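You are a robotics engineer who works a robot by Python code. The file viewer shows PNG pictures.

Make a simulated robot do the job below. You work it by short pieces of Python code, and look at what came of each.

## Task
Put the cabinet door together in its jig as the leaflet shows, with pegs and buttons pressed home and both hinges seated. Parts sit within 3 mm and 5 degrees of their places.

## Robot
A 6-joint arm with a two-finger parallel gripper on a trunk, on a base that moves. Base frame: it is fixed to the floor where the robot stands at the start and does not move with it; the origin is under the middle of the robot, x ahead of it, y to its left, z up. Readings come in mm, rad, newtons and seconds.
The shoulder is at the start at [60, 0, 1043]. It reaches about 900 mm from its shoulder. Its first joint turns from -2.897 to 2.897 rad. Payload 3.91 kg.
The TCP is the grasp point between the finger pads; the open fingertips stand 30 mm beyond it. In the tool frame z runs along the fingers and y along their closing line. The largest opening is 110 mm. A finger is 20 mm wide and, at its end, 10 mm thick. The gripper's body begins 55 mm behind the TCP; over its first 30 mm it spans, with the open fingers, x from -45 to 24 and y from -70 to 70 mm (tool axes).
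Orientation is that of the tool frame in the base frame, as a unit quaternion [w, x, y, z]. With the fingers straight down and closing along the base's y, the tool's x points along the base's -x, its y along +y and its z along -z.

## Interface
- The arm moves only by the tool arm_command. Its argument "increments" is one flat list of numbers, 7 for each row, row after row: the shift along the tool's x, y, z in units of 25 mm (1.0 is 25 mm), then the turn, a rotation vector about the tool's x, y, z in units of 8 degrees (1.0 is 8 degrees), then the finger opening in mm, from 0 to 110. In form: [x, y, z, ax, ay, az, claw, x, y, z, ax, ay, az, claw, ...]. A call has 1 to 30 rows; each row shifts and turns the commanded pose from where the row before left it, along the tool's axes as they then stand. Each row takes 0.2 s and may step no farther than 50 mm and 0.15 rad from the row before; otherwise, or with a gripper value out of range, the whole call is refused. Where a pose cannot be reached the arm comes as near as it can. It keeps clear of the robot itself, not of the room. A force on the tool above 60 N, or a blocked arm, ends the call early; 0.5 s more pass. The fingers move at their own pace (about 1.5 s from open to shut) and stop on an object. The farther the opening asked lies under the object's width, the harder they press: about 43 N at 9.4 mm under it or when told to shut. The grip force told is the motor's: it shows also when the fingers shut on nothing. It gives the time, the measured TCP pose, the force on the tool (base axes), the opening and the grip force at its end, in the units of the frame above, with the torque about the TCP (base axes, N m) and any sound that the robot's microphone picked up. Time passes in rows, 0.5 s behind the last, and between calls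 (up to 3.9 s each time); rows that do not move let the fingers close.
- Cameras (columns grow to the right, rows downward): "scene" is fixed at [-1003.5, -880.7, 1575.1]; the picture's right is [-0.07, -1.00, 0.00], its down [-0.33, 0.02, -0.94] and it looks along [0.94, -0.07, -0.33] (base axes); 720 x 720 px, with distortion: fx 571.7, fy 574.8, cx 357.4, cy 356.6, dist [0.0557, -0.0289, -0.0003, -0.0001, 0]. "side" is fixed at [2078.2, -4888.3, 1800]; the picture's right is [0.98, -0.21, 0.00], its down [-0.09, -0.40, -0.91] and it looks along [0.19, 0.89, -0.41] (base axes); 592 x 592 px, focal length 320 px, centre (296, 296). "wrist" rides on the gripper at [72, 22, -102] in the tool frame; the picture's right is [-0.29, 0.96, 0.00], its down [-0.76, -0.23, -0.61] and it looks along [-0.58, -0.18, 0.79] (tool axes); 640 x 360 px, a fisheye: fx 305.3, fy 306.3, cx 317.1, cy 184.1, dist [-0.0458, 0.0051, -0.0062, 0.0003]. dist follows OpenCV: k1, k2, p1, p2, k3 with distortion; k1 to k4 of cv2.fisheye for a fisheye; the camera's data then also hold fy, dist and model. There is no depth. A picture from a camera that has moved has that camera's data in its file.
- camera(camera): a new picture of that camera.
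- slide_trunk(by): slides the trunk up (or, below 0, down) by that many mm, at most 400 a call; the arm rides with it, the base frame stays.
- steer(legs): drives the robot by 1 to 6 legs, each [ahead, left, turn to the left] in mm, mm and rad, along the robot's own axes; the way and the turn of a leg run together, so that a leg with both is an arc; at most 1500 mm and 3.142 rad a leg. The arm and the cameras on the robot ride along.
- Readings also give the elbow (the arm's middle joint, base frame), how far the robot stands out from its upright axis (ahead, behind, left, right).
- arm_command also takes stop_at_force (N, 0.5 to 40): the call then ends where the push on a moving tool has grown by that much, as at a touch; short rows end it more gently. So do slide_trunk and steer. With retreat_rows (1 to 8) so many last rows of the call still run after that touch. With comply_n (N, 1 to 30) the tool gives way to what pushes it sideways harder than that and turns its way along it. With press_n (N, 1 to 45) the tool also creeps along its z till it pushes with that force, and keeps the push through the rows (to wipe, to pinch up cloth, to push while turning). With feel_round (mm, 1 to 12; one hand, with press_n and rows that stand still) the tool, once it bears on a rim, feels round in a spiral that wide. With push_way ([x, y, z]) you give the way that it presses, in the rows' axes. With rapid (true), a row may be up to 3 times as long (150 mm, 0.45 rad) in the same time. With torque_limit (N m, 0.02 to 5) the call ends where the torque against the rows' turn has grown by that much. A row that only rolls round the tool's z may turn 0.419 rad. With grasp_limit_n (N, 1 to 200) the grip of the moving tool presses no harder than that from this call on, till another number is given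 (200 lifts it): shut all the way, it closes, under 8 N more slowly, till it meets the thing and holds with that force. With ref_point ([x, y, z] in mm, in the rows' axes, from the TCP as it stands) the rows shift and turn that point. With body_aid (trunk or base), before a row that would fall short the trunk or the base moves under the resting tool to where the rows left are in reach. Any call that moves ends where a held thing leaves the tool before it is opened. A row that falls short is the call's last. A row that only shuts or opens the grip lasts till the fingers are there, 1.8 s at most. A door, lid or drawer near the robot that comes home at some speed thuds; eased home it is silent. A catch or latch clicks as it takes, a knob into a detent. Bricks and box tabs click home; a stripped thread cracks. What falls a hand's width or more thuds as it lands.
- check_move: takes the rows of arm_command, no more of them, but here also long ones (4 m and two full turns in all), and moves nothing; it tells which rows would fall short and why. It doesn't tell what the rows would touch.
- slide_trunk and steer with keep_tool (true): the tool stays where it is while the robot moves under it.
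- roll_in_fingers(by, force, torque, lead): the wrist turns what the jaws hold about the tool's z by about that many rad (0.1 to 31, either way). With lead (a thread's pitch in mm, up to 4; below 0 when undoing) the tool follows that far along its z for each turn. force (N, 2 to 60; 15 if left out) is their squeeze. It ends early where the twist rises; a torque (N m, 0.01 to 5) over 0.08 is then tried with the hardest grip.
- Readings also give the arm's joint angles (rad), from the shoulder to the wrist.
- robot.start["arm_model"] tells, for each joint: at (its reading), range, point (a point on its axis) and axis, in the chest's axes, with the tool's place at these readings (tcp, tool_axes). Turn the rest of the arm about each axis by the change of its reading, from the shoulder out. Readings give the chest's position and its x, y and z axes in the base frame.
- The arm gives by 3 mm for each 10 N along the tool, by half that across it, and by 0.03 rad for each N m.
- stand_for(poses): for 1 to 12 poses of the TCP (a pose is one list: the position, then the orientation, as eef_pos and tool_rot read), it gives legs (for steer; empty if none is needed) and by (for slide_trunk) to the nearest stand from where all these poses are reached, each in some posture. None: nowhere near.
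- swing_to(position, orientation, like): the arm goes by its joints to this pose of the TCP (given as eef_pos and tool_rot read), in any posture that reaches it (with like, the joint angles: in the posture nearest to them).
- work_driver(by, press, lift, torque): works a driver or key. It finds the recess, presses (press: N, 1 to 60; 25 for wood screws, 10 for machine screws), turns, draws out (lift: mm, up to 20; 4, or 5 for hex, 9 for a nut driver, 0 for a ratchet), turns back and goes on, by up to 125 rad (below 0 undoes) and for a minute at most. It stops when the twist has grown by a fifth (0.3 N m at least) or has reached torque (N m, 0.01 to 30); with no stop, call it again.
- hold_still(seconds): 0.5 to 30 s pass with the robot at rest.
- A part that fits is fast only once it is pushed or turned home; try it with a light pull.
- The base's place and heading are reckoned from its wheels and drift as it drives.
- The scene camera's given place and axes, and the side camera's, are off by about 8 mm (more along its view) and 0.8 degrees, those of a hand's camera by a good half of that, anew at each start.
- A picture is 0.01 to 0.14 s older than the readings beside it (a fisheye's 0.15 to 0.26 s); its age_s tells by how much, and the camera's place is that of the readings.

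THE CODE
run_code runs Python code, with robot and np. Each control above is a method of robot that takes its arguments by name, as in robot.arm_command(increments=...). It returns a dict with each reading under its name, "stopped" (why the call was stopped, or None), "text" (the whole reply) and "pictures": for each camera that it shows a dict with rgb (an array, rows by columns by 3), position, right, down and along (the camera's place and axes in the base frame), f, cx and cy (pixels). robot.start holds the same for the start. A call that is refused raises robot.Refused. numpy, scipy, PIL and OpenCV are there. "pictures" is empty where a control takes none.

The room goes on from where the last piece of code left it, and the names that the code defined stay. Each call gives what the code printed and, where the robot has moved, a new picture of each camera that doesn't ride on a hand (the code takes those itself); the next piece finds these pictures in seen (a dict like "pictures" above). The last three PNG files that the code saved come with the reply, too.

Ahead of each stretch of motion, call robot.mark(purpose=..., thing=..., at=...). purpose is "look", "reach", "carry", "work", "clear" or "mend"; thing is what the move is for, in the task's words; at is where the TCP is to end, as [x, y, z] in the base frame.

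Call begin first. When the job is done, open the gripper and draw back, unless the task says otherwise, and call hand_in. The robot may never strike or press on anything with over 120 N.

Request:
begin()

```text
The code runs in /workdir/runs/start0.
t: 0.0
eef_pos: [59.0, -407.4, 1033.2]
tool_rot: [0.001, 0.001, 1.0, 0.0]
ft_force: [-0.4, -0.1, 0.7]
wrist_torque: [0.0, -0.02, -0.02]
finger_gap: 110.0
grasp_force: 0.1
joint angles: [1.573, 0.379, 0.0, 1.578, 0.0, 1.185, -1.573]
elbow: [62.1, -107.8, 1392.7]
trunk travel left (down, up): [-483.0, 107.0]
robot x, y, heading: [1.9, -1.1, 0.004]
stands out: [296.0, 296.0, 296.0, 477.0]
chest position: [-0.0, 0.3, 1042.8]
chest axes: [[1.0, 0.0, 0.0003], [0.0, 1.0, 0.0004], [-0.0003, -0.0004, 1.0]]
at 0 s; pictures: scene, side
```

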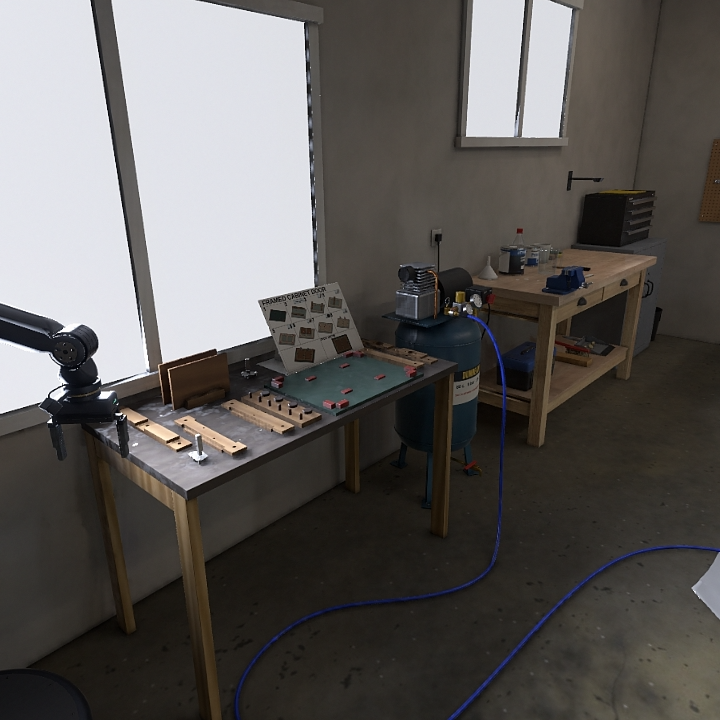

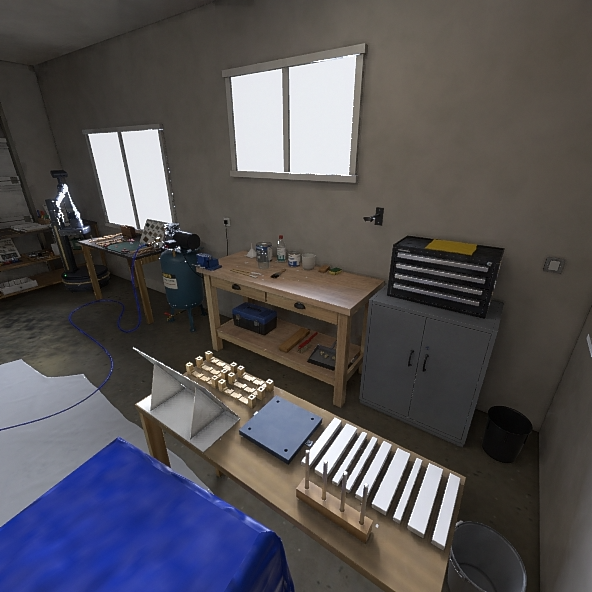

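```python
import numpy as np, cv2
from PIL import Image
s=robot.start
print({k:(v if k not in('pictures',) else None) for k,v in s.items()})
for k,p in s['pictures'].items(): print(k,{a:b for a,b in p.items() if a!='rgb'})
im=Image.fromarray(s['pictures']['scene']['rgb'])
im.crop((80,260,480,520)).resize((1600,1040),Image.LANCZOS).save('a.png')
w=robot.camera(camera='wrist')
print(w.keys())
p=w['pictures']['wrist'];print({a:b for a,b in p.items() if a!='rgb'})
Image.fromarray(p['rgb']).resize((1280,720),Image.LANCZOS).save('w.png')
im=Image.fromarray(s['pictures']['side']['rgb'])
im.crop((20,150,240,350)).resize((1100,1000),Image.LANCZOS).save('b.png')
```

```text
{'stopped': None, 'text': 't: 0.0\neef_pos: [59.0, -407.4, 1033.2]\ntool_rot: [0.001, 0.001, 1.0, 0.0]\nft_force: [-0.4, -0.1, 0.7]\nwrist_torque: [0.0, -0.02, -0.02]\nfinger_gap: 110.0\ngrasp_force: 0.1\njoint angles: [1.573, 0.379, 0.0, 1.578, 0.0, 1.185, -1.573]\nelbow: [62.1, -107.8, 1392.7]\ntrunk travel left (down, up): [-483.0, 107.0]\nrobot x, y, heading: [1.9, -1.1, 0.004]\nstands out: [296.0, 296.0, 296.0, 477.0]\nchest position: [-0.0, 0.3, 1042.8]\nchest axes: [[1.0, 0.0, 0.0003], [0.0, 1.0, 0.0004], [-0.0003, -0.0004, 1.0]]', 't': 0.0, 'eef_pos': [59.0, -407.4, 1033.2], 'tool_rot': [0.001, 0.001, 1.0, 0.0], 'ft_force': [-0.4, -0.1, 0.7], 'wrist_torque': [0.0, -0.02, -0.02], 'finger_gap': 110.0, 'grasp_force': 0.1, 'joint angles': [1.573, 0.379, 0.0, 1.578, 0.0, 1.185, -1.573], 'elbow': [62.1, -107.8, 1392.7], 'trunk travel left (down, up)': [-483.0, 107.0], 'robot x, y, heading': [1.9, -1.1, 0.004], 'stands out': [296.0, 296.0, 296.0, 477.0], 'chest position': [-0.0, 0.3, 1042.8], 'chest axes': [[1.0, 0.0, 0.0003], [0.0, 1.0, 0.0004], [-0.0003, -0.0004, 1.0]], 'pictures': None, 'arm_model': {'at':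 [1.57202, 0.37856, 0.0, 1.5783, 0.0, 1.18455, -1.57202], 'range': [[-2.86234, 2.86234], [-1.46608, 2.05949], [0.0, 0.0], [0.03491, 2.6529], [-2.86234, 2.86234], [-2.00713, 2.00713], [-3.00197, 3.00197]], 'point': [[60.3, 0.4, -165.5], [60.3, 0.4, 0.1], [60.3, -39.9, 101.6], [60.3, -106.1, 349.5], [60.1, -194.4, 281.2], [59.8, -406.1, 195.3], [59.8, -406.1, 125.3]], 'axis': [[-0.0003, -0.0004, -1.0], [1.0, -0.0013, -0.0003], [0.0, 0.0, 0.0], [1.0, -0.0013, -0.0003], [-0.0013, -0.9265, -0.3762], [1.0, -0.0013, -0.0004], [-0.0004, -0.0005, -1.0]], 'slides': [False, False, False, False, False, False, False], 'tcp': [59.8, -406.2, -9.7], 'tool_axes': [[-1.0, 0.0001, 0.0004], [0.0001, 1.0, -0.0005], [-0.0004, -0.0005, -1.0]]}}
scene {'position': array([-1003.5,  -880.7,  1575.1]), 'right': array([-0.0706, -0.9975,  0.    ]), 'down': array([-0.3268,  0.0231, -0.9448]), 'along': array([ 0.9425, -0.0667, -0.3276]), 'f': 571.7, 'cx': 357.4, 'cy': 356.6, 'fy': 574.8, 'dist': array([ 0.0557, -0.0289, -0.0003, -0.0001,  0.    ]), 'model': 'radial', 'age_s': 0.092}
wrist {'position': array([ -14.1, -384.6, 1134.1]), 'right': array([ 2.907e-01,  9.569e-01, -8.000e-04]), 'down': array([ 0.76  , -0.2304,  0.6077]), 'along': array([ 0.5813, -0.1772, -0.7942]), 'f': 305.3, 'cx': 317.1, 'cy': 184.1, 'fy': 306.3, 'dist': array([-0.0458,  0.0051, -0.0062,  0.0003]), 'model': 'fisheye', 'age_s': 0.228}
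side {'position': array([ 2078.2, -4888.3,  1800. ]), 'right': array([ 0.9777, -0.2101,  0.    ]), 'down': array([-0.0857, -0.3988, -0.913 ]), 'along': array([ 0.1918,  0.8926, -0.4079]), 'f': 319.7, 'cx': 296.0, 'cy': 296.0, 'age_s': 0.075}
dict_keys(['stopped', 'text', 'taken', 'pictures'])
{'position': array([ -14.1, -384.6, 1134.1]), 'right': array([ 2.907e-01,  9.569e-01, -8.000e-04]), 'down': array([ 0.76  , -0.2304,  0.6077]), 'along': array([ 0.5813, -0.1772, -0.7942]), 'f': 305.3, 'cx': 317.1, 'cy': 184.1, 'fy': 306.3, 'dist': array([-0.0458,  0.0051, -0.0062,  0.0003]), 'model': 'fisheye', 'age_s': 0.228}
at 0 s; pictures: a.png, w.png, b.png
```

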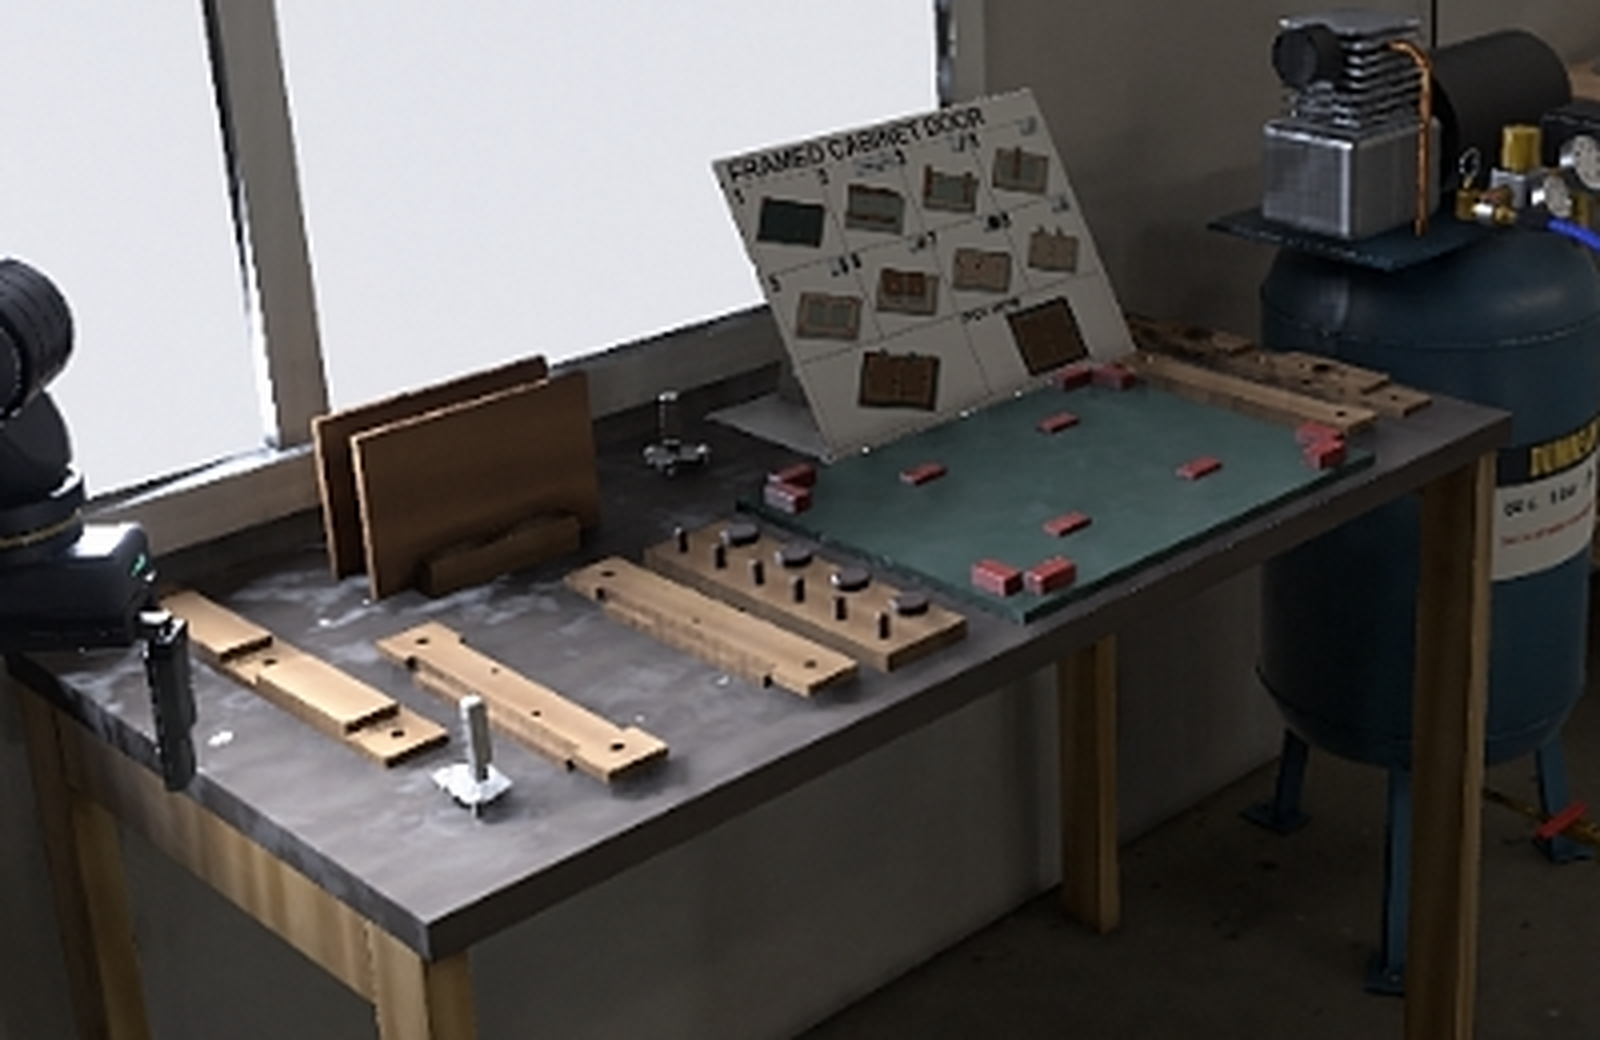

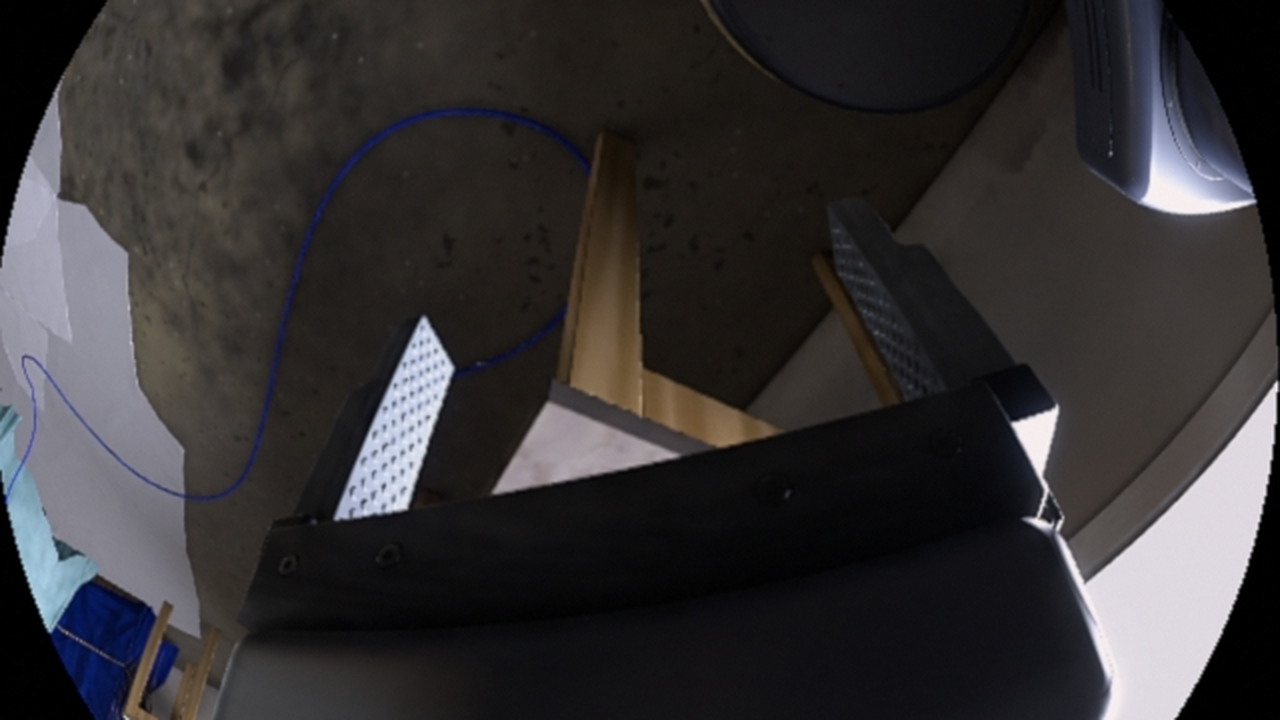

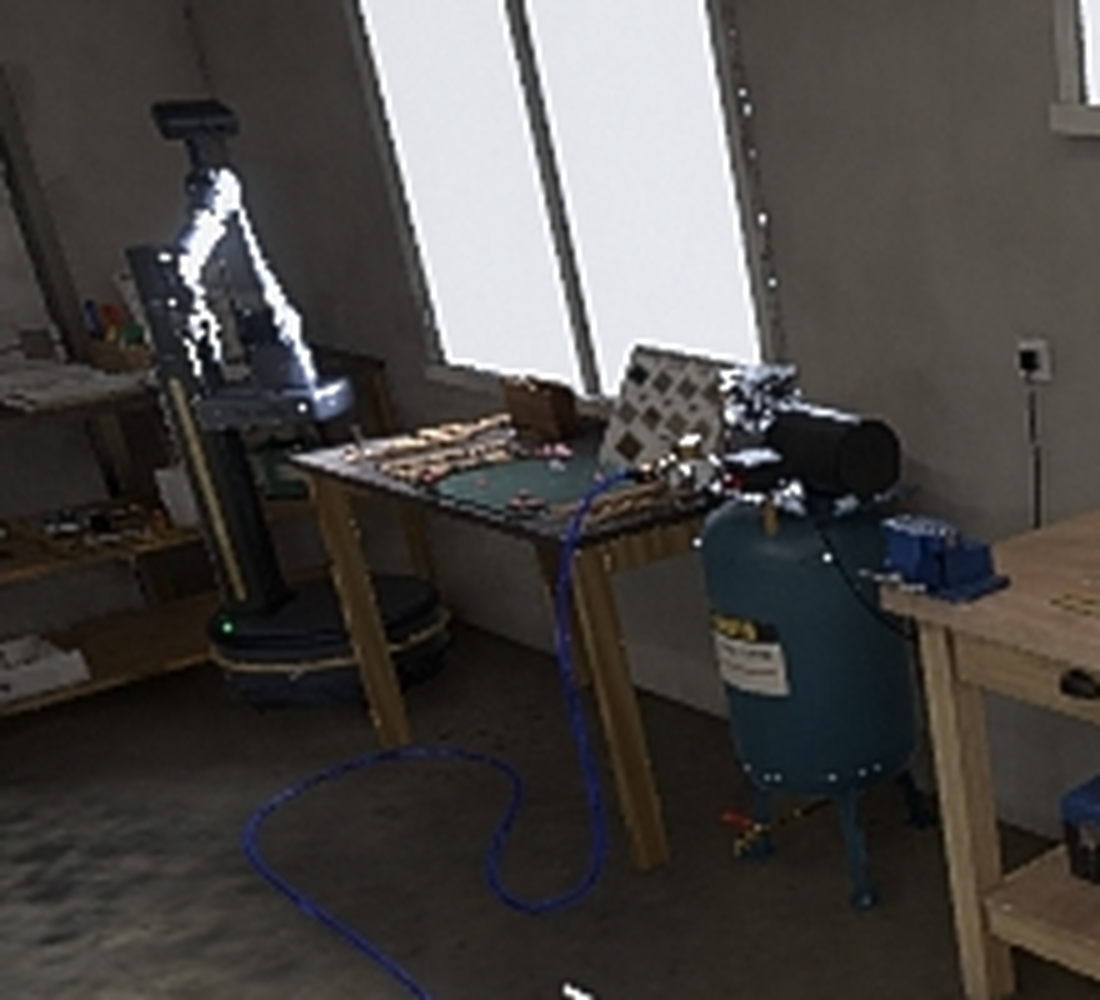

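```python
from scipy.spatial.transform import Rotation as Rot
from scipy.optimize import least_squares
def Rc(p): 
    M=np.array([p['right'],p['down'],p['along']],float).T
    U,_,V=np.linalg.svd(M); return U@V
def Kc(p): return np.array([[p['f'],0,p['cx']],[0,p.get('fy',p['f']),p['cy']],[0,0,1.]])
def und(p,uv):
    uv=np.array(uv,float).reshape(-1,1,2)
    if p.get('model')=='fisheye':
        x=(uv[:,0,0]-p['cx'])/p['f']; y=(uv[:,0,1]-p['cy'])/p['fy']
        td=np.hypot(x,y); th=td.copy(); k=p['dist']
        for _ in range(20):
            f=th*(1+k[0]*th**2+k[1]*th**4+k[2]*th**6+k[3]*th**8)-td
            df=1+3*k[0]*th**2+5*k[1]*th**4+7*k[2]*th**6+9*k[3]*th**8
            th-=f/df
        s=np.sin(th)/np.maximum(td,1e-9)
        return np.stack([x*s,y*s,np.cos(th)],1)
    n=cv2.undistortPoints(uv,Kc(p),np.array(p.get('dist',np.zeros(5)),float)).reshape(-1,2)
    d=np.c_[n,np.ones(len(n))]; return d/np.linalg.norm(d,axis=1)[:,None]
def rays(p,uv): return und(p,uv)@Rc(p).T
def onz(p,uv,z):
    d=rays(p,uv); o=np.array(p['position'],float)
    return o+d*((z-o[2])/d[:,2])[:,None]
def proj(p,X):
    X=np.array(X,float).reshape(-1,3); c=(X-p['position'])@Rc(p)
    if p.get('model')=='fisheye':
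        r=np.hypot(c[:,0],c[:,1]); th=np.arctan2(r,c[:,2]); k=p['dist']
        td=th*(1+k[0]*th**2+k[1]*th**4+k[2]*th**6+k[3]*th**8)
        s=td/np.maximum(r,1e-9)
        return np.c_[c[:,0]*s*p['f']+p['cx'],c[:,1]*s*p['fy']+p['cy']]
    o,_=cv2.projectPoints(c,np.zeros(3),np.zeros(3),Kc(p),np.array(p.get('dist',np.zeros(5)),float))
    return o.reshape(-1,2)
def tri(obs):
    A=np.zeros((3,3));b=np.zeros(3);L=[]
    for p,uv in obs:
        d=rays(p,uv)[0];M=np.eye(3)-np.outer(d,d);A+=M;b+=M@p['position'];L.append((M,p['position']))
    X=np.linalg.solve(A,b); return X,[round(float(np.linalg.norm(M@(X-o))),2) for M,o in L]
np.set_printoptions(precision=2,suppress=True,linewidth=160)
S0=s['pictures']['scene'];D0=s['pictures']['side'];W0=p
print('near corner',tri([(S0,(187,490.5)),(W0,(275,200))]))
print('near corner side',tri([(S0,(187,490.5)),(D0,(77.5,241.5))]))
print('far corner side',tri([(S0,(457.5,363)),(D0,(132,257))]))
print('legs',onz(S0,[(443,537),(130,634),(355,492)],0))
for z in (780,800,820,850):
    print(z,onz(S0,[(187,490.5),(457.5,363),(83,424)],z))
print('hose',onz(S0,[(237,715),(240,680),(270,640),(320,612),(380,602),(450,592),(490,570),(500,530),(450,718),(520,645),(600,572),(660,548),(718,548)],0))
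```

```text
near corner (array([ 261.53, -540.23,  786.53]), [10.58, 10.58])
near corner side (array([ 259.69, -546.7 ,  803.47]), [5.07, 5.07])
far corner side (array([ 1087.33, -1422.23,   816.26]), [4.23, 4.23])
legs [[ 1096.99 -1407.      -0.  ]
 [  650.22  -201.95     0.  ]
 [ 1478.57 -1044.36     0.  ]]
780 [[  288.87  -540.31   780.  ]
 [ 1175.2  -1447.     780.  ]
 [  702.51  -136.48   780.  ]]
800 [[  256.36  -548.87   800.  ]
 [ 1120.4  -1432.75   800.  ]
 [  659.59  -155.2    800.  ]]
820 [[  223.86  -557.43   820.  ]
 [ 1065.6  -1418.51   820.  ]
 [  616.68  -173.92   820.  ]]
850 [[  175.09  -570.28   850.  ]
 [  983.39 -1397.14   850.  ]
 [  552.31  -202.     850.  ]]
hose [[  311.61  -613.46     0.  ]
 [  431.94  -607.24     0.  ]
 [  583.72  -690.41     0.  ]
 [  698.16  -863.57     0.  ]
 [  731.6  -1088.6      0.  ]
 [  765.39 -1362.34     0.  ]
 [  876.64 -1551.27    -0.  ]
 [ 1130.35 -1672.06     0.  ]
 [  256.6  -1245.72     0.  ]
 [  504.49 -1544.33     0.  ]
 [  840.13 -1987.44     0.  ]
 [  970.76 -2310.79     0.  ]
 [  957.61 -2554.5      0.  ]]
at 0 s; pictures: none, as the robot has not moved
```

```python
def ortho(p,O,ex,ey,ur,vr,res,z):
    us=np.arange(ur[0],ur[1],res); vs=np.arange(vr[1],vr[0],-res)
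    U,V=np.meshgrid(us,vs)
    X=np.array([O[0],O[1],z])+U[...,None]*np.array([ex[0],ex[1],0])+V[...,None]*np.array([ey[0],ey[1],0])
    uv=proj(p,X.reshape(-1,3)).reshape(*U.shape,2).astype(np.float32)
    return cv2.remap(np.ascontiguousarray(p['rgb']),uv[...,0],uv[...,1],cv2.INTER_CUBIC)
def grid(img,ur,vr,res,step):
    img=img.copy()
    for u in np.arange(np.ceil(ur[0]/step)*step,ur[1],step):
        x=int(round((u-ur[0])/res)); cv2.line(img,(x,0),(x,12),(255,255,0),1); cv2.putText(img,str(int(u)),(x+2,22),0,0.4,(255,255,0),1)
        for v in np.arange(np.ceil(vr[0]/step)*step,vr[1],step):
            y=int(round((vr[1]-v)/res)); cv2.drawMarker(img,(x,y),(0,255,255),cv2.MARKER_CROSS,5,1)
    for v in np.arange(np.ceil(vr[0]/step)*step,vr[1],step):
        y=int(round((vr[1]-v)/res)); cv2.putText(img,str(int(v)),(2,y-2),0,0.4,(255,255,0),1)
    return img
def gam(a,g=0.6): return (255*(a/255.)**g).astype(np.uint8)
c=onz(S0,[(187,490.5),(457.5,363),(83,424)],805);print(c)
eu=(c[1]-c[0])[:2];print(np.linalg.norm(eu));eu/=np.linalg.norm(eu);ev=np.array([-eu[1],eu[0]]);print(eu,ev,np.degrees(np.arctan2(ev[1],ev[0])))
O0=c[0][:2]
Image.fromarray(grid(gam(ortho(S0,O0,eu,ev,(-50,1300),(-50,650),0.9,815)),(-50,1300),(-50,650),0.9,100)).save('a.png')
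Image.fromarray(grid(gam(ortho(D0,(0,0),(1,0),(0,1),(-1500,1800),(-2500,800),3,0)),(-1500,1800),(-2500,800),3,250)).save('b.png')
Image.fromarray(gam(S0['rgb'][270:390,245:375])).resize((1300,1200),Image.BICUBIC).save('c.png')
```

```text
[[  248.24  -551.01   805.  ]
 [ 1106.7  -1429.19   805.  ]
 [  648.87  -159.88   805.  ]]
1228.0720590118601
[ 0.7  -0.72] [0.72 0.7 ] 44.34946069249878
at 0 s; pictures: a.png, b.png, c.png
```

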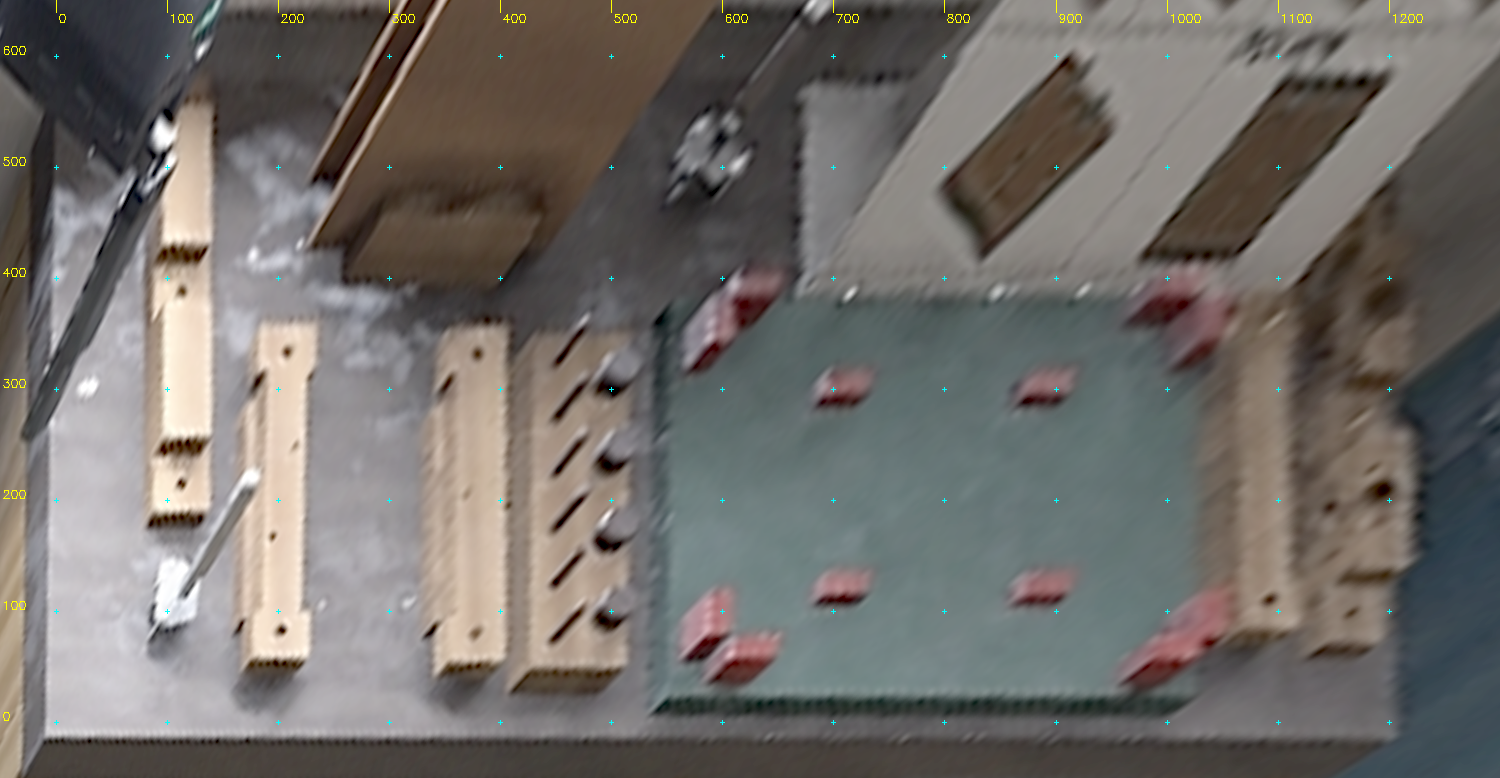

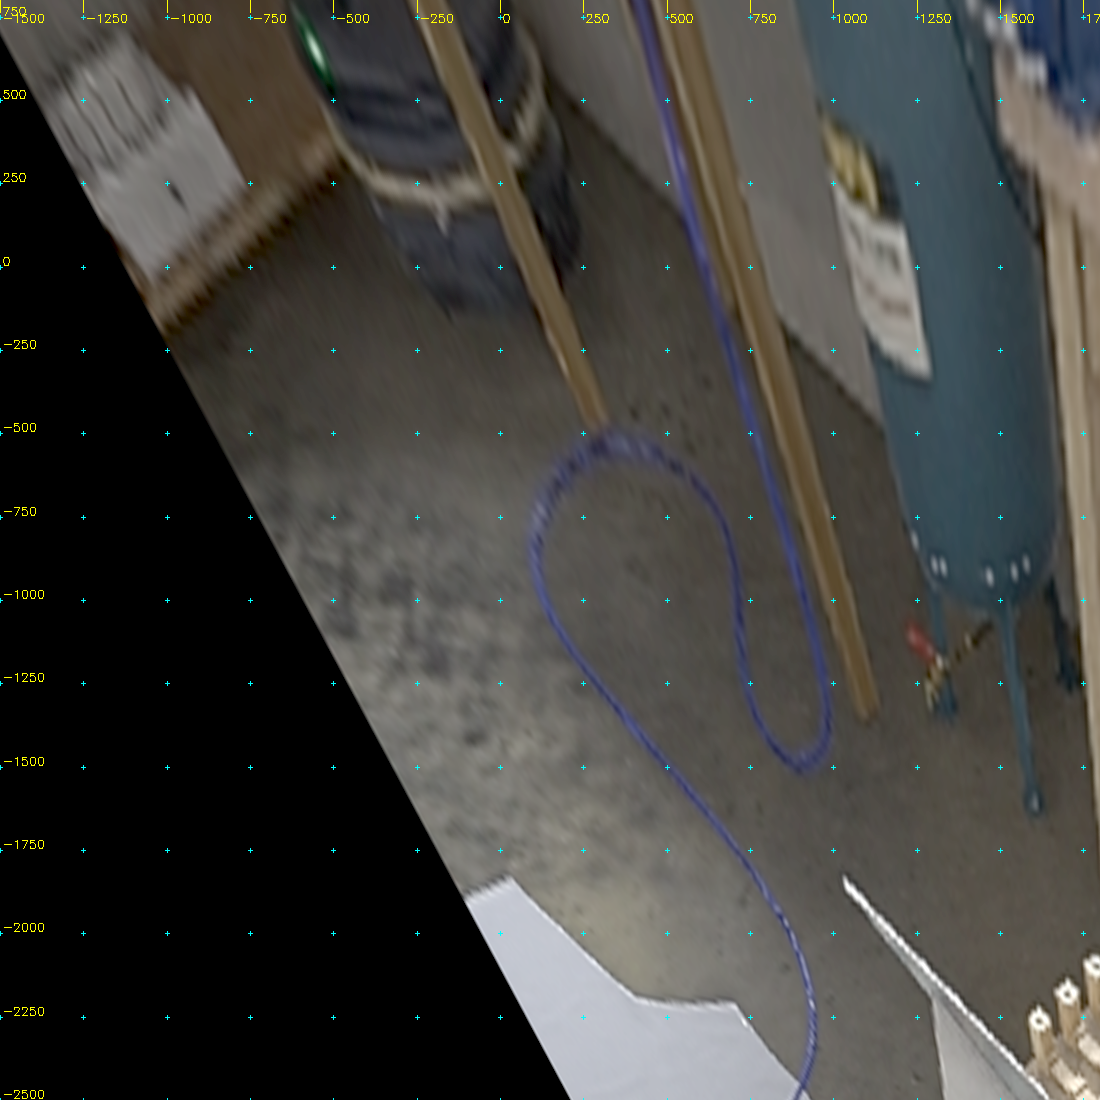

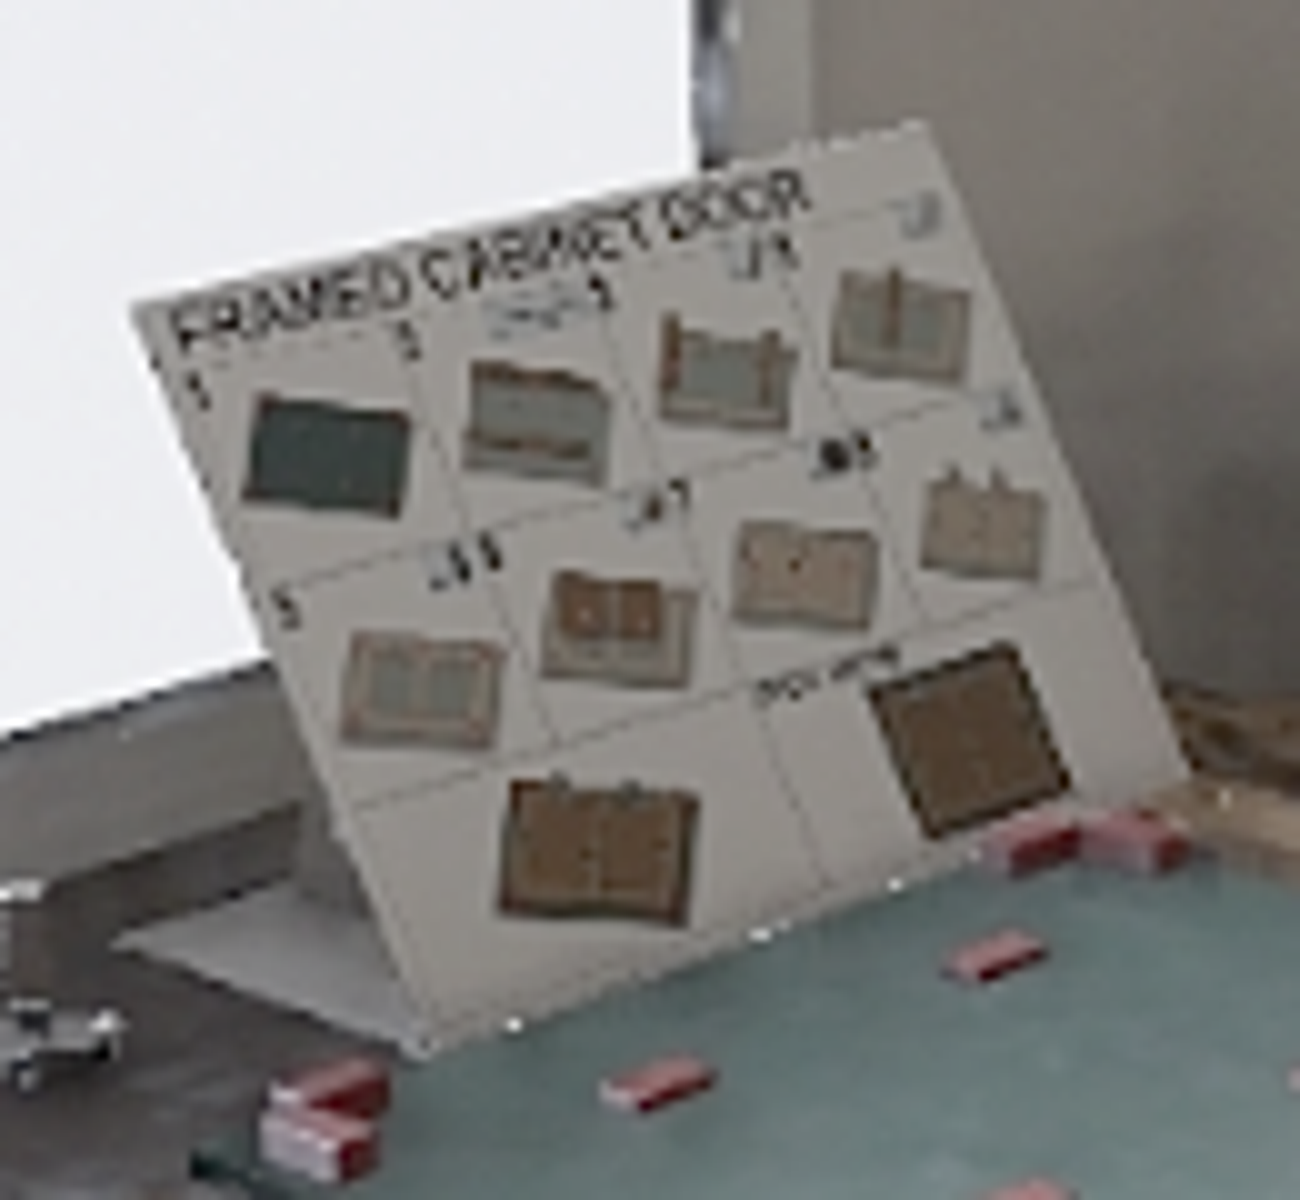

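```python
def T2B(u,v): return O0+u*eu+v*ev
def B2T(xy): d=np.array(xy[:2])-O0; return np.array([d@eu,d@ev])
HEAD=np.arctan2(ev[1],ev[0])
def leg(p0,h0,p1,h1):
    d=np.array(p1)-np.array(p0); th=h1-h0
    a=h0+th/2; k=1 if abs(th)<1e-6 else (th/2)/np.sin(th/2)
    return [float(k*(d[0]*np.cos(a)+d[1]*np.sin(a))),float(k*(-d[0]*np.sin(a)+d[1]*np.cos(a))),float(th)]
p1=T2B(-200,-450);p2=T2B(280,-420)
legs=[leg((1.9,-1.1),0.004,p1,HEAD),leg(p1,HEAD,p2,HEAD)];print(legs,p2)
e=p2+59*ev+407*eu
robot.mark(purpose='reach',thing='the front of the table with the jig and the leaflet',at=[float(e[0]),float(e[1]),1033])
r=robot.steer(legs=legs);print(r['text'])
```

```text
[[-484.7005405490103, -600.6366848070998, 0.7700441105679081], [30.0, -480.0000000000001, 0.0]] [  143.63 -1044.83]
t: 6.6
eef_pos: [450.3, -1296.7, 1034.0]
tool_rot: [0.0, -0.372, 0.928, 0.0]
ft_force: [0.0, -0.1, 0.5]
wrist_torque: [-0.03, -0.01, 0.01]
finger_gap: 110.0
grasp_force: 0.1
joint angles: [1.573, 0.379, 0.0, 1.578, 0.0, 1.185, -1.573]
elbow: [244.6, -1080.3, 1391.5]
trunk travel left (down, up): [-483.0, 107.0]
robot x, y, heading: [127.9, -1043.8, 0.769]
stands out: [296.0, 296.0, 296.0, 477.0]
chest position: [127.8, -1044.3, 1043.1]
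chest axes: [[0.7221, 0.6918, 0.0003], [-0.6918, 0.7221, 0.0001], [-0.0001, -0.0003, 1.0]]
at 7 s; pictures: scene, side
```

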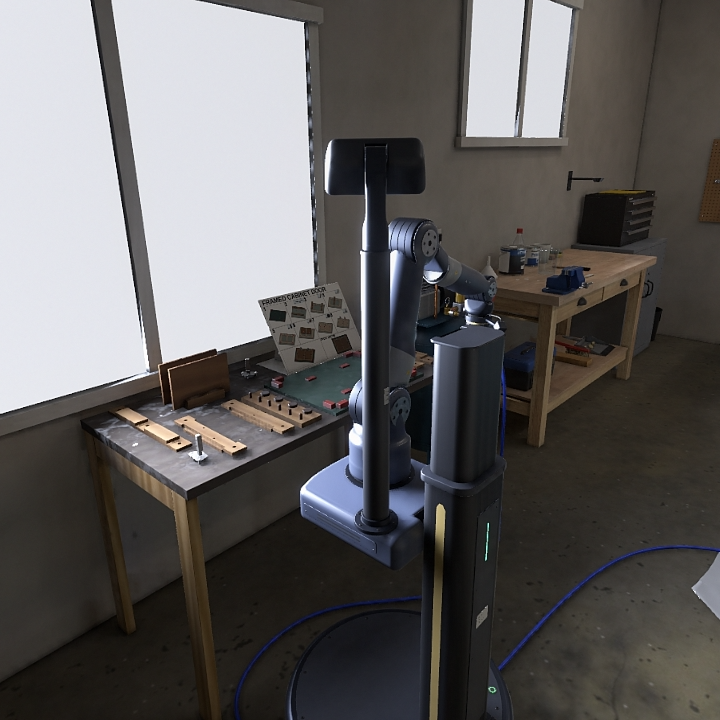

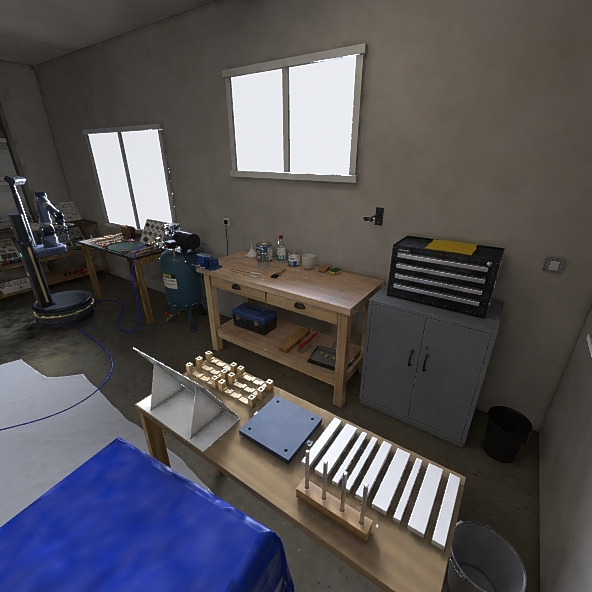

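```python
S1=seen['scene']
Image.fromarray(gam(S1['rgb'][400:600,280:520])).resize((1200,1000),Image.BICUBIC).save('a.png')
ch=np.array(r['chest position']);CA=np.array(r['chest axes'])
for z in (860,877):
    print(z,(onz(S1,[(301,488),(391,540),(378,470)],z)-ch)@CA.T)
for z in (780,800):
    print(z,(onz(S1,[(301,516),(394,570)],z)-ch)@CA.T)
AM=s['arm_model']
def fk(q):
    R=np.eye(3);t=np.zeros(3);pts=[]
    for i in range(7):
        a=np.array(AM['axis'][i]);pt=np.array(AM['point'][i]);pts.append(R@pt+t)
        if np.linalg.norm(a)<0.5: continue
        Ri=Rot.from_rotvec(a/np.linalg.norm(a)*(q[i]-AM['at'][i])).as_matrix()
        t=t+R@(pt-Ri@pt);R=R@Ri
    return R@np.array(AM['tcp'])+t,R@np.array(AM['tool_axes']).T,pts
print(fk(r['joint angles'])[0])
# leaflet corners
print(B2T(onz(S0,[(287.5,375.5)],805)[0]),B2T(onz(S0,[(364,347.5)],805)[0]))
for z in (1000,1030,1060): print(z,B2T(onz(S0,[(258,300)],z)[0]),B2T(onz(S0,[(337.5,282)],z)[0]))
print(B2T(r['robot x, y, heading'][:2]))
```

```text
860 [[ 161.76  138.38 -183.17]
 [-109.78  145.93 -183.09]
 [  82.06  -41.11 -183.12]]
877 [[ 141.19  156.5  -166.16]
 [-123.9   163.88 -166.09]
 [  63.38  -18.72 -166.11]]
780 [[ 169.59  134.43 -263.17]
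 [-108.44  132.26 -263.09]]
800 [[ 147.63  153.7  -243.16]
 [-123.41  151.6  -243.09]]
[  59.4  -406.21   -9.79]
[686.35 402.22] [1129.43  406.84]
1000 [868.1  781.05] [1365.93  785.23]
1030 [789.47 681.59] [1261.33  685.55]
1060 [710.84 582.14] [1156.73  585.87]
[ 268.27 -430.53]
at 7 s; pictures: a.png
```

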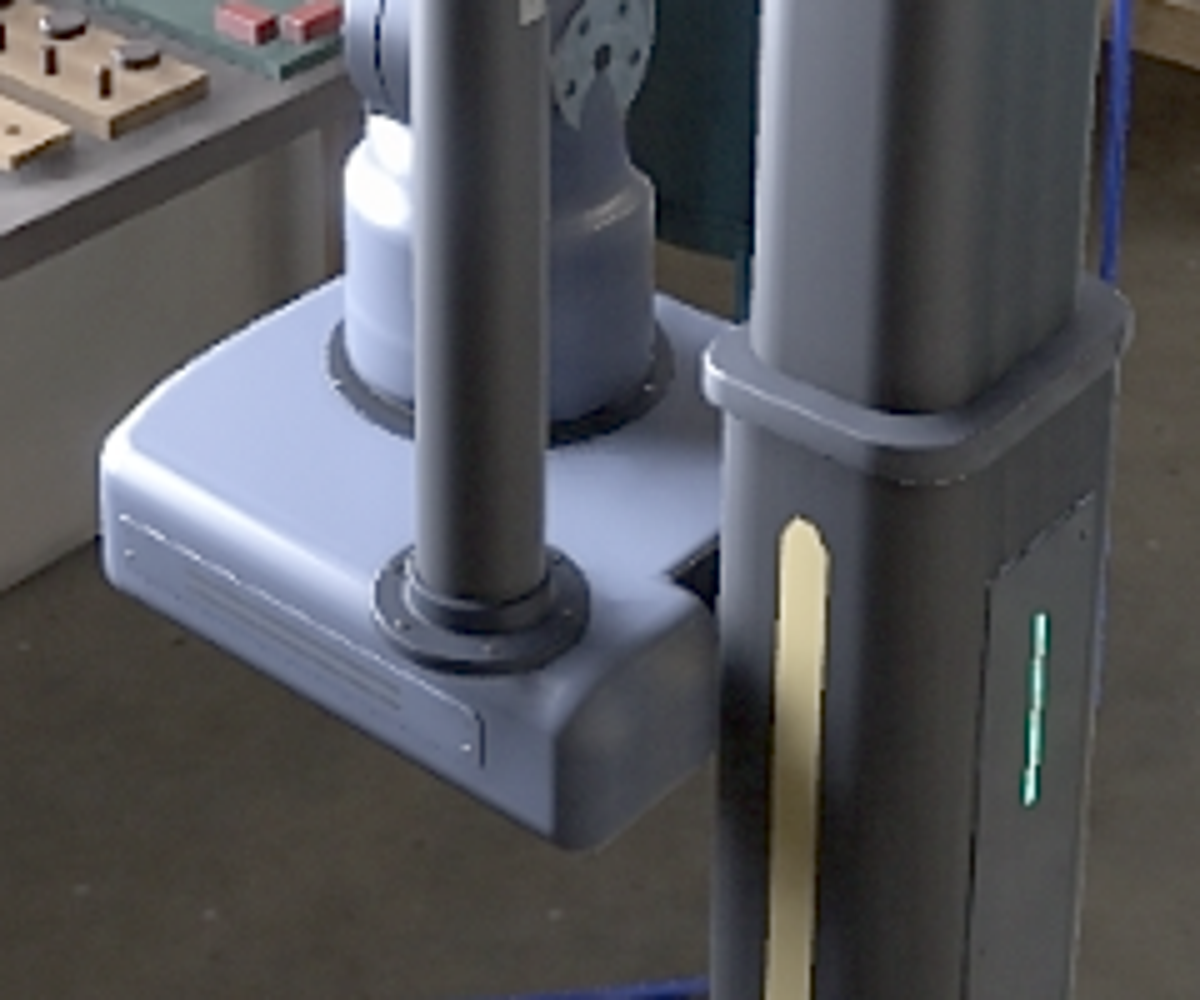

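```python
import pickle,os
RT=np.array([[eu[0],ev[0],0],[eu[1],ev[1],0],[0,0,1.]]);OT=np.array([O0[0],O0[1],0.])
def q2R(q): return Rot.from_quat([q[1],q[2],q[3],q[0]]).as_matrix()
def R2q(R): q=Rot.from_matrix(R).as_quat(); return [float(q[3]),float(q[0]),float(q[1]),float(q[2])]
def toB(p): return [float(x) for x in RT@np.array(p,float)+OT]
def poseT(r): return RT.T@(np.array(r['eef_pos'])-OT),RT.T@q2R(r['tool_rot'])
def Rz(d): return Rot.from_euler('z',d,degrees=True).as_matrix()
def Rx(d): return Rot.from_euler('x',d,degrees=True).as_matrix()
def Ry(d): return Rot.from_euler('y',d,degrees=True).as_matrix()
RD=np.array([[0,-1,0],[-1,0,0],[0,0,-1.]]).T   # fingers down, camera on the robot's side
def DN(yaw=0): return Rz(yaw)@RD
# nominal camera in tool frame
_R0=q2R(s['tool_rot']);CAMR=_R0.T@Rc(W0);CAMP=_R0.T@(W0['position']-np.array(s['eef_pos']));print(CAMP,CAMR.T)
ST={'r':r,'gap':110.,'stand':0}
def show(r):
    p,R=poseT(r);e=Rot.from_matrix(R@RD.T).as_euler('xyz',degrees=True)
    print('t',r['t'],'TCP',p,'eul',e,'F',RT.T@np.array(r['ft_force']),'Tq',RT.T@np.array(r['wrist_torque']),'gap',r['finger_gap'],r['grasp_force'],'q',r['joint angles'],'stop',r['stopped'])
    known=('t:','eef_pos','tool_rot','ft_force','wrist_torque','finger_gap','grasp_force','joint angles','elbow','trunk travel','robot x','stands out','chest ')
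    for l in r['text'].split('\n'):
        if l.strip() and not l.startswith(known): print('   >>',l)
def rows_from(p0,R0,poses):
    out=[]
    for p,R,g in poses:
        out+=list(R0.T@(p-p0)/25)+list(Rot.from_matrix(R0.T@R).as_rotvec()/np.radians(8))+[g];p0,R0=p,R
    return [float(x) for x in out]
def plan(wps,p0,R0,g0,v=42.,w=0.13,blend=40.,ease=True):
    # wps: (pos,R,gap); dense polyline with rounded corners, then sampled at an eased pace
    P=[np.array(p0,float)];Rs=[R0];G=[g0]
    for a in wps:
        P.append(np.array(a[0],float));Rs.append(Rs[-1] if len(a)<2 or a[1] is None else a[1]);G.append(G[-1] if len(a)<3 or a[2] is None else a[2])
    n=len(P)-1;L=[np.linalg.norm(P[i+1]-P[i]) for i in range(n)]
    def lin(x):
        i=min(int(x),n-1);f=x-i;return P[i]+(P[i+1]-P[i])*f
    def pos(x):
        k=int(round(x))
        if 0<k<n and L[k-1]>1e-6 and L[k]>1e-6:
            b=min(blend,0.45*L[k-1],0.45*L[k]);a0=b/L[k-1];a1=b/L[k]
            if k-a0<x<k+a1:
                t=0.5*(x-k+a0)/a0 if x<k else 0.5+0.5*(x-k)/a1
                return (1-t)**2*lin(k-a0)+2*t*(1-t)*P[k]+t*t*lin(k+a1)
        return lin(x)
    rv=[Rot.from_matrix(Rs[i].T@Rs[i+1]).as_rotvec() for i in range(n)]
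    def rot(x):
        i=min(int(x),n-1);return Rs[i]@Rot.from_rotvec(rv[i]*(x-i)).as_matrix()
    xs=np.linspace(0,n,n*200+1);pp=np.array([pos(x) for x in xs])
    dw=np.array([np.linalg.norm(rv[min(int(x),n-1)])/200 for x in xs[:-1]+1e-9])
    c=np.r_[0,np.cumsum(np.maximum(np.linalg.norm(np.diff(pp,axis=0),axis=1)/v,dw/w)+1e-9)]
    T=c[-1]
    if ease:
        N=int(np.ceil(T+1.0)); sp=np.ones(N)
        if N>=3: sp[0]=0.55;sp[-1]=0.45
    else: N=max(1,int(np.ceil(T-1e-3)));sp=np.ones(N)
    tt=np.cumsum(sp)/sp.sum()*T
    out=[]
    for t in tt:
        x=float(np.interp(t,c,xs));i=min(int(x-1e-9),n-1)
        out.append((pos(x),rot(x),G[i+1]))
    return out
def cur(): return poseT(ST['r'])
def check(wps,**k):
    p0,R0=cur();ps=plan(wps,p0,R0,ST['gap'],**k)
    for i in range(0,len(ps),30):
        seg=ps[i:i+30] if i==0 else ps[i-1:i+29]
        c=robot.check_move(increments=rows_from(p0,R0,seg));print(len(ps),c['text'])
def run(ps,quiet=False,start=None,**kw):
    for i in range(0,len(ps),30):
        p0,R0=cur() if (start is None or i>0) else start
        r=robot.arm_command(increments=rows_from(p0,R0,ps[i:i+30]),**kw);ST['r']=r;ST['gap']=ps[min(i+29,len(ps)-1)][2]
        if r['stopped']: break
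    ST['cmd']=ps[-1]
    if not quiet: show(r)
    return r
def go(wps,v=42.,w=0.13,blend=40.,ease=True,tail=0,**kw):
    p0,R0=cur();ps=plan(wps,p0,R0,ST['gap'],v,w,blend,ease);ps+= [ps[-1]]*tail
    r=run(ps,**kw);p,R=cur();print('   err',p-ps[-1][0],np.degrees(Rot.from_matrix(R@ps[-1][1].T).as_rotvec()),'rows',len(ps));return r
def mark(purpose,thing,at): robot.mark(purpose=purpose,thing=thing,at=toB(at))
PICS={}
def snap(name,n=4):
    a=[robot.camera(camera='wrist')['pictures']['wrist'] for _ in range(n)]
    p=dict(a[-1]);p['rgb']=np.mean([x['rgb'].astype(float) for x in a],0).round().astype(np.uint8)
    p['position']=RT.T@(p['position']-OT)
    for k in('right','down','along'):p[k]=RT.T@p[k]
    p['pos0']=p['position'].copy();p['R0']=Rc(p)
    p['tp'],p['tR']=cur();p['stand']=ST['stand'];p['gap']=ST['r']['finger_gap'];p['q']=ST['r']['joint angles'];PICS[name]=p
    p['diff']=float(np.abs(a[0]['rgb'].astype(float)-a[-1]['rgb']).mean())
    return p
def save(img,f,k=2,g=0.7,flip=False):
    img=gam(img,g)
    if flip: img=img[::-1,::-1]
    Image.fromarray(np.ascontiguousarray(img)).resize((int(img.shape[1]*k),int(img.shape[0]*k)),Image.BICUBIC).save(f)
def drive(u,v,**kw):
    x,y,h=ST['r']['robot x, y, heading'];l=leg((x,y),h,T2B(u,v),HEAD)
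    r=robot.steer(legs=[l],**kw);ST['r']=r;ST['stand']+=1;show(r);print('base',B2T(r['robot x, y, heading'][:2]),np.degrees(r['robot x, y, heading'][2]-HEAD),r['chest position'][2]);return r
def tool_for_cam(cpos,target,row=110):
    d=np.array(target,float)-cpos;d/=np.linalg.norm(d)
    rt=np.cross([0,0,1.],d);rt/=np.linalg.norm(rt)   # picture upside down
    dn=np.cross(d,rt);Rcam=np.array([rt,dn,d]).T
    Rcam=Rcam@Rx(np.degrees((row-184.1)/306.3))
    R=Rcam@CAMR.T;return np.array(cpos)-R@CAMP,R
LC=np.array([908,478,937.]);LN=np.array([0,-0.87,0.49])
pl,Rl=tool_for_cam(LC+LN*330+np.array([-30,0,0]),LC,100);print(pl,Rl.T)
mark('reach','the front of the table with the jig and the leaflet',(867,-180,1033))
drive(460,-240)
check([(pl,Rl)])
```

```text
[  72.94   22.65 -101.05] [[-0.29  0.96  0.  ]
 [-0.76 -0.23 -0.61]
 [-0.58 -0.18  0.8 ]]
[ 891.27  313.22 1068.59] [[ 0.21 -0.77 -0.6 ]
 [-0.98 -0.12 -0.18]
 [ 0.06  0.63 -0.78]]
t 8.7 TCP [ 868.3  -182.93 1032.7 ] eul [ 0.04  0.11 -0.3 ] F [ 0.35  0.64 -0.6 ] Tq [-0.01 -0.01 -0.02] gap 110.0 0.0 q [1.573, 0.379, 0.0, 1.578, 0.0, 1.185, -1.573] stop None
base [ 459.9  -243.22] -0.17441468791230622 1042.9
13 every row is in reach
at 9 s; pictures: scene, side
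```

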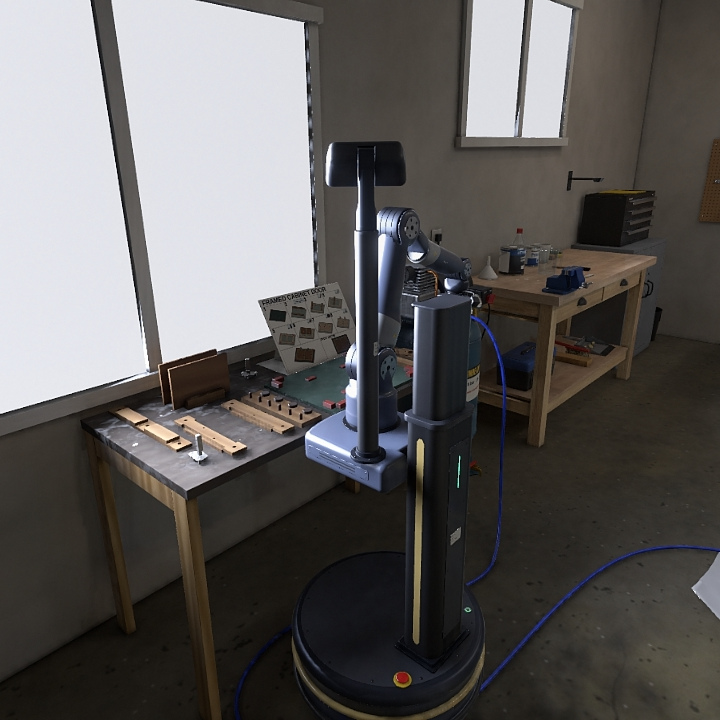

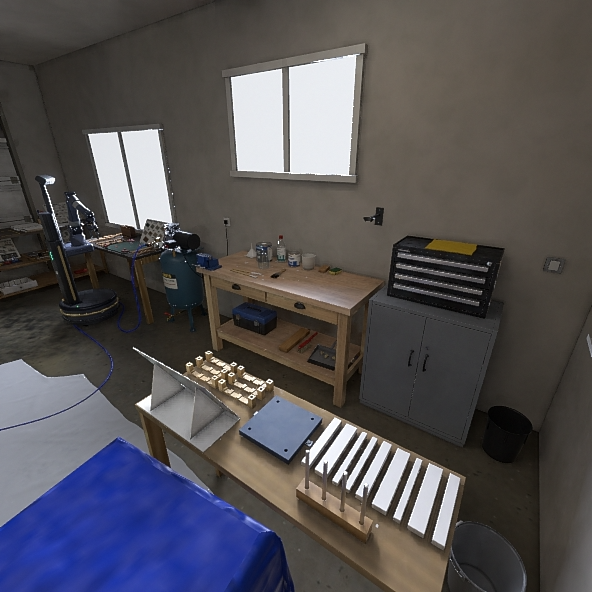

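```python
mark('look','the leaflet',pl)
Rm=RD@Rot.from_rotvec(Rot.from_matrix(RD.T@Rl).as_rotvec()*0.25).as_matrix()
go([((880,70,1068),Rm)])
p=snap('jig1');save(p['rgb'],'a.png',2.4,flip=True);print(p['diff'],p['tR'].T@(p['position']-p['tp']))
go([(pl,Rl)])
p=snap('leaf1',8);save(p['rgb'],'b.png',2.6,flip=True);print(p['diff'],p['tR'].T@(p['position']-p['tp']))
```

```text
t 10.8 TCP [ 880.14   69.8  1069.4 ] eul [ 9.34 -2.43  2.56] F [-0.28 -0.43 -0.5 ] Tq [ 0.01 -0.01  0.03] gap 110.0 0.0 q [1.08, 0.489, 0.0, 1.312, 0.138, 1.234, -1.173] stop None
   >> joints allow a turn about the tool's z of: [4.189, -1.745]
   err [ 0.14 -0.2   1.4 ] [-0.22 -0.31  0.12] rows 8
2.076820023148148 [  70.4    22.99 -102.73]
t 13.0 TCP [ 891.08  315.31 1065.9 ] eul [ 38.09 -10.42   7.19] F [ 0.14 -0.14  0.6 ] Tq [0.04 0.01 0.05] gap 110.0 0.0 q [0.846, 0.768, 0.0, 1.016, 0.578, 0.906, -1.295] stop None
   >> joints allow a turn about the tool's z of: [4.189, -1.571]
   err [-0.2   2.09 -2.69] [ 0.12  0.05 -0.03] rows 7
4.493530092592593 [  71.09   23.36 -103.03]
at 13 s; pictures: scene, side, a.png, b.png
```

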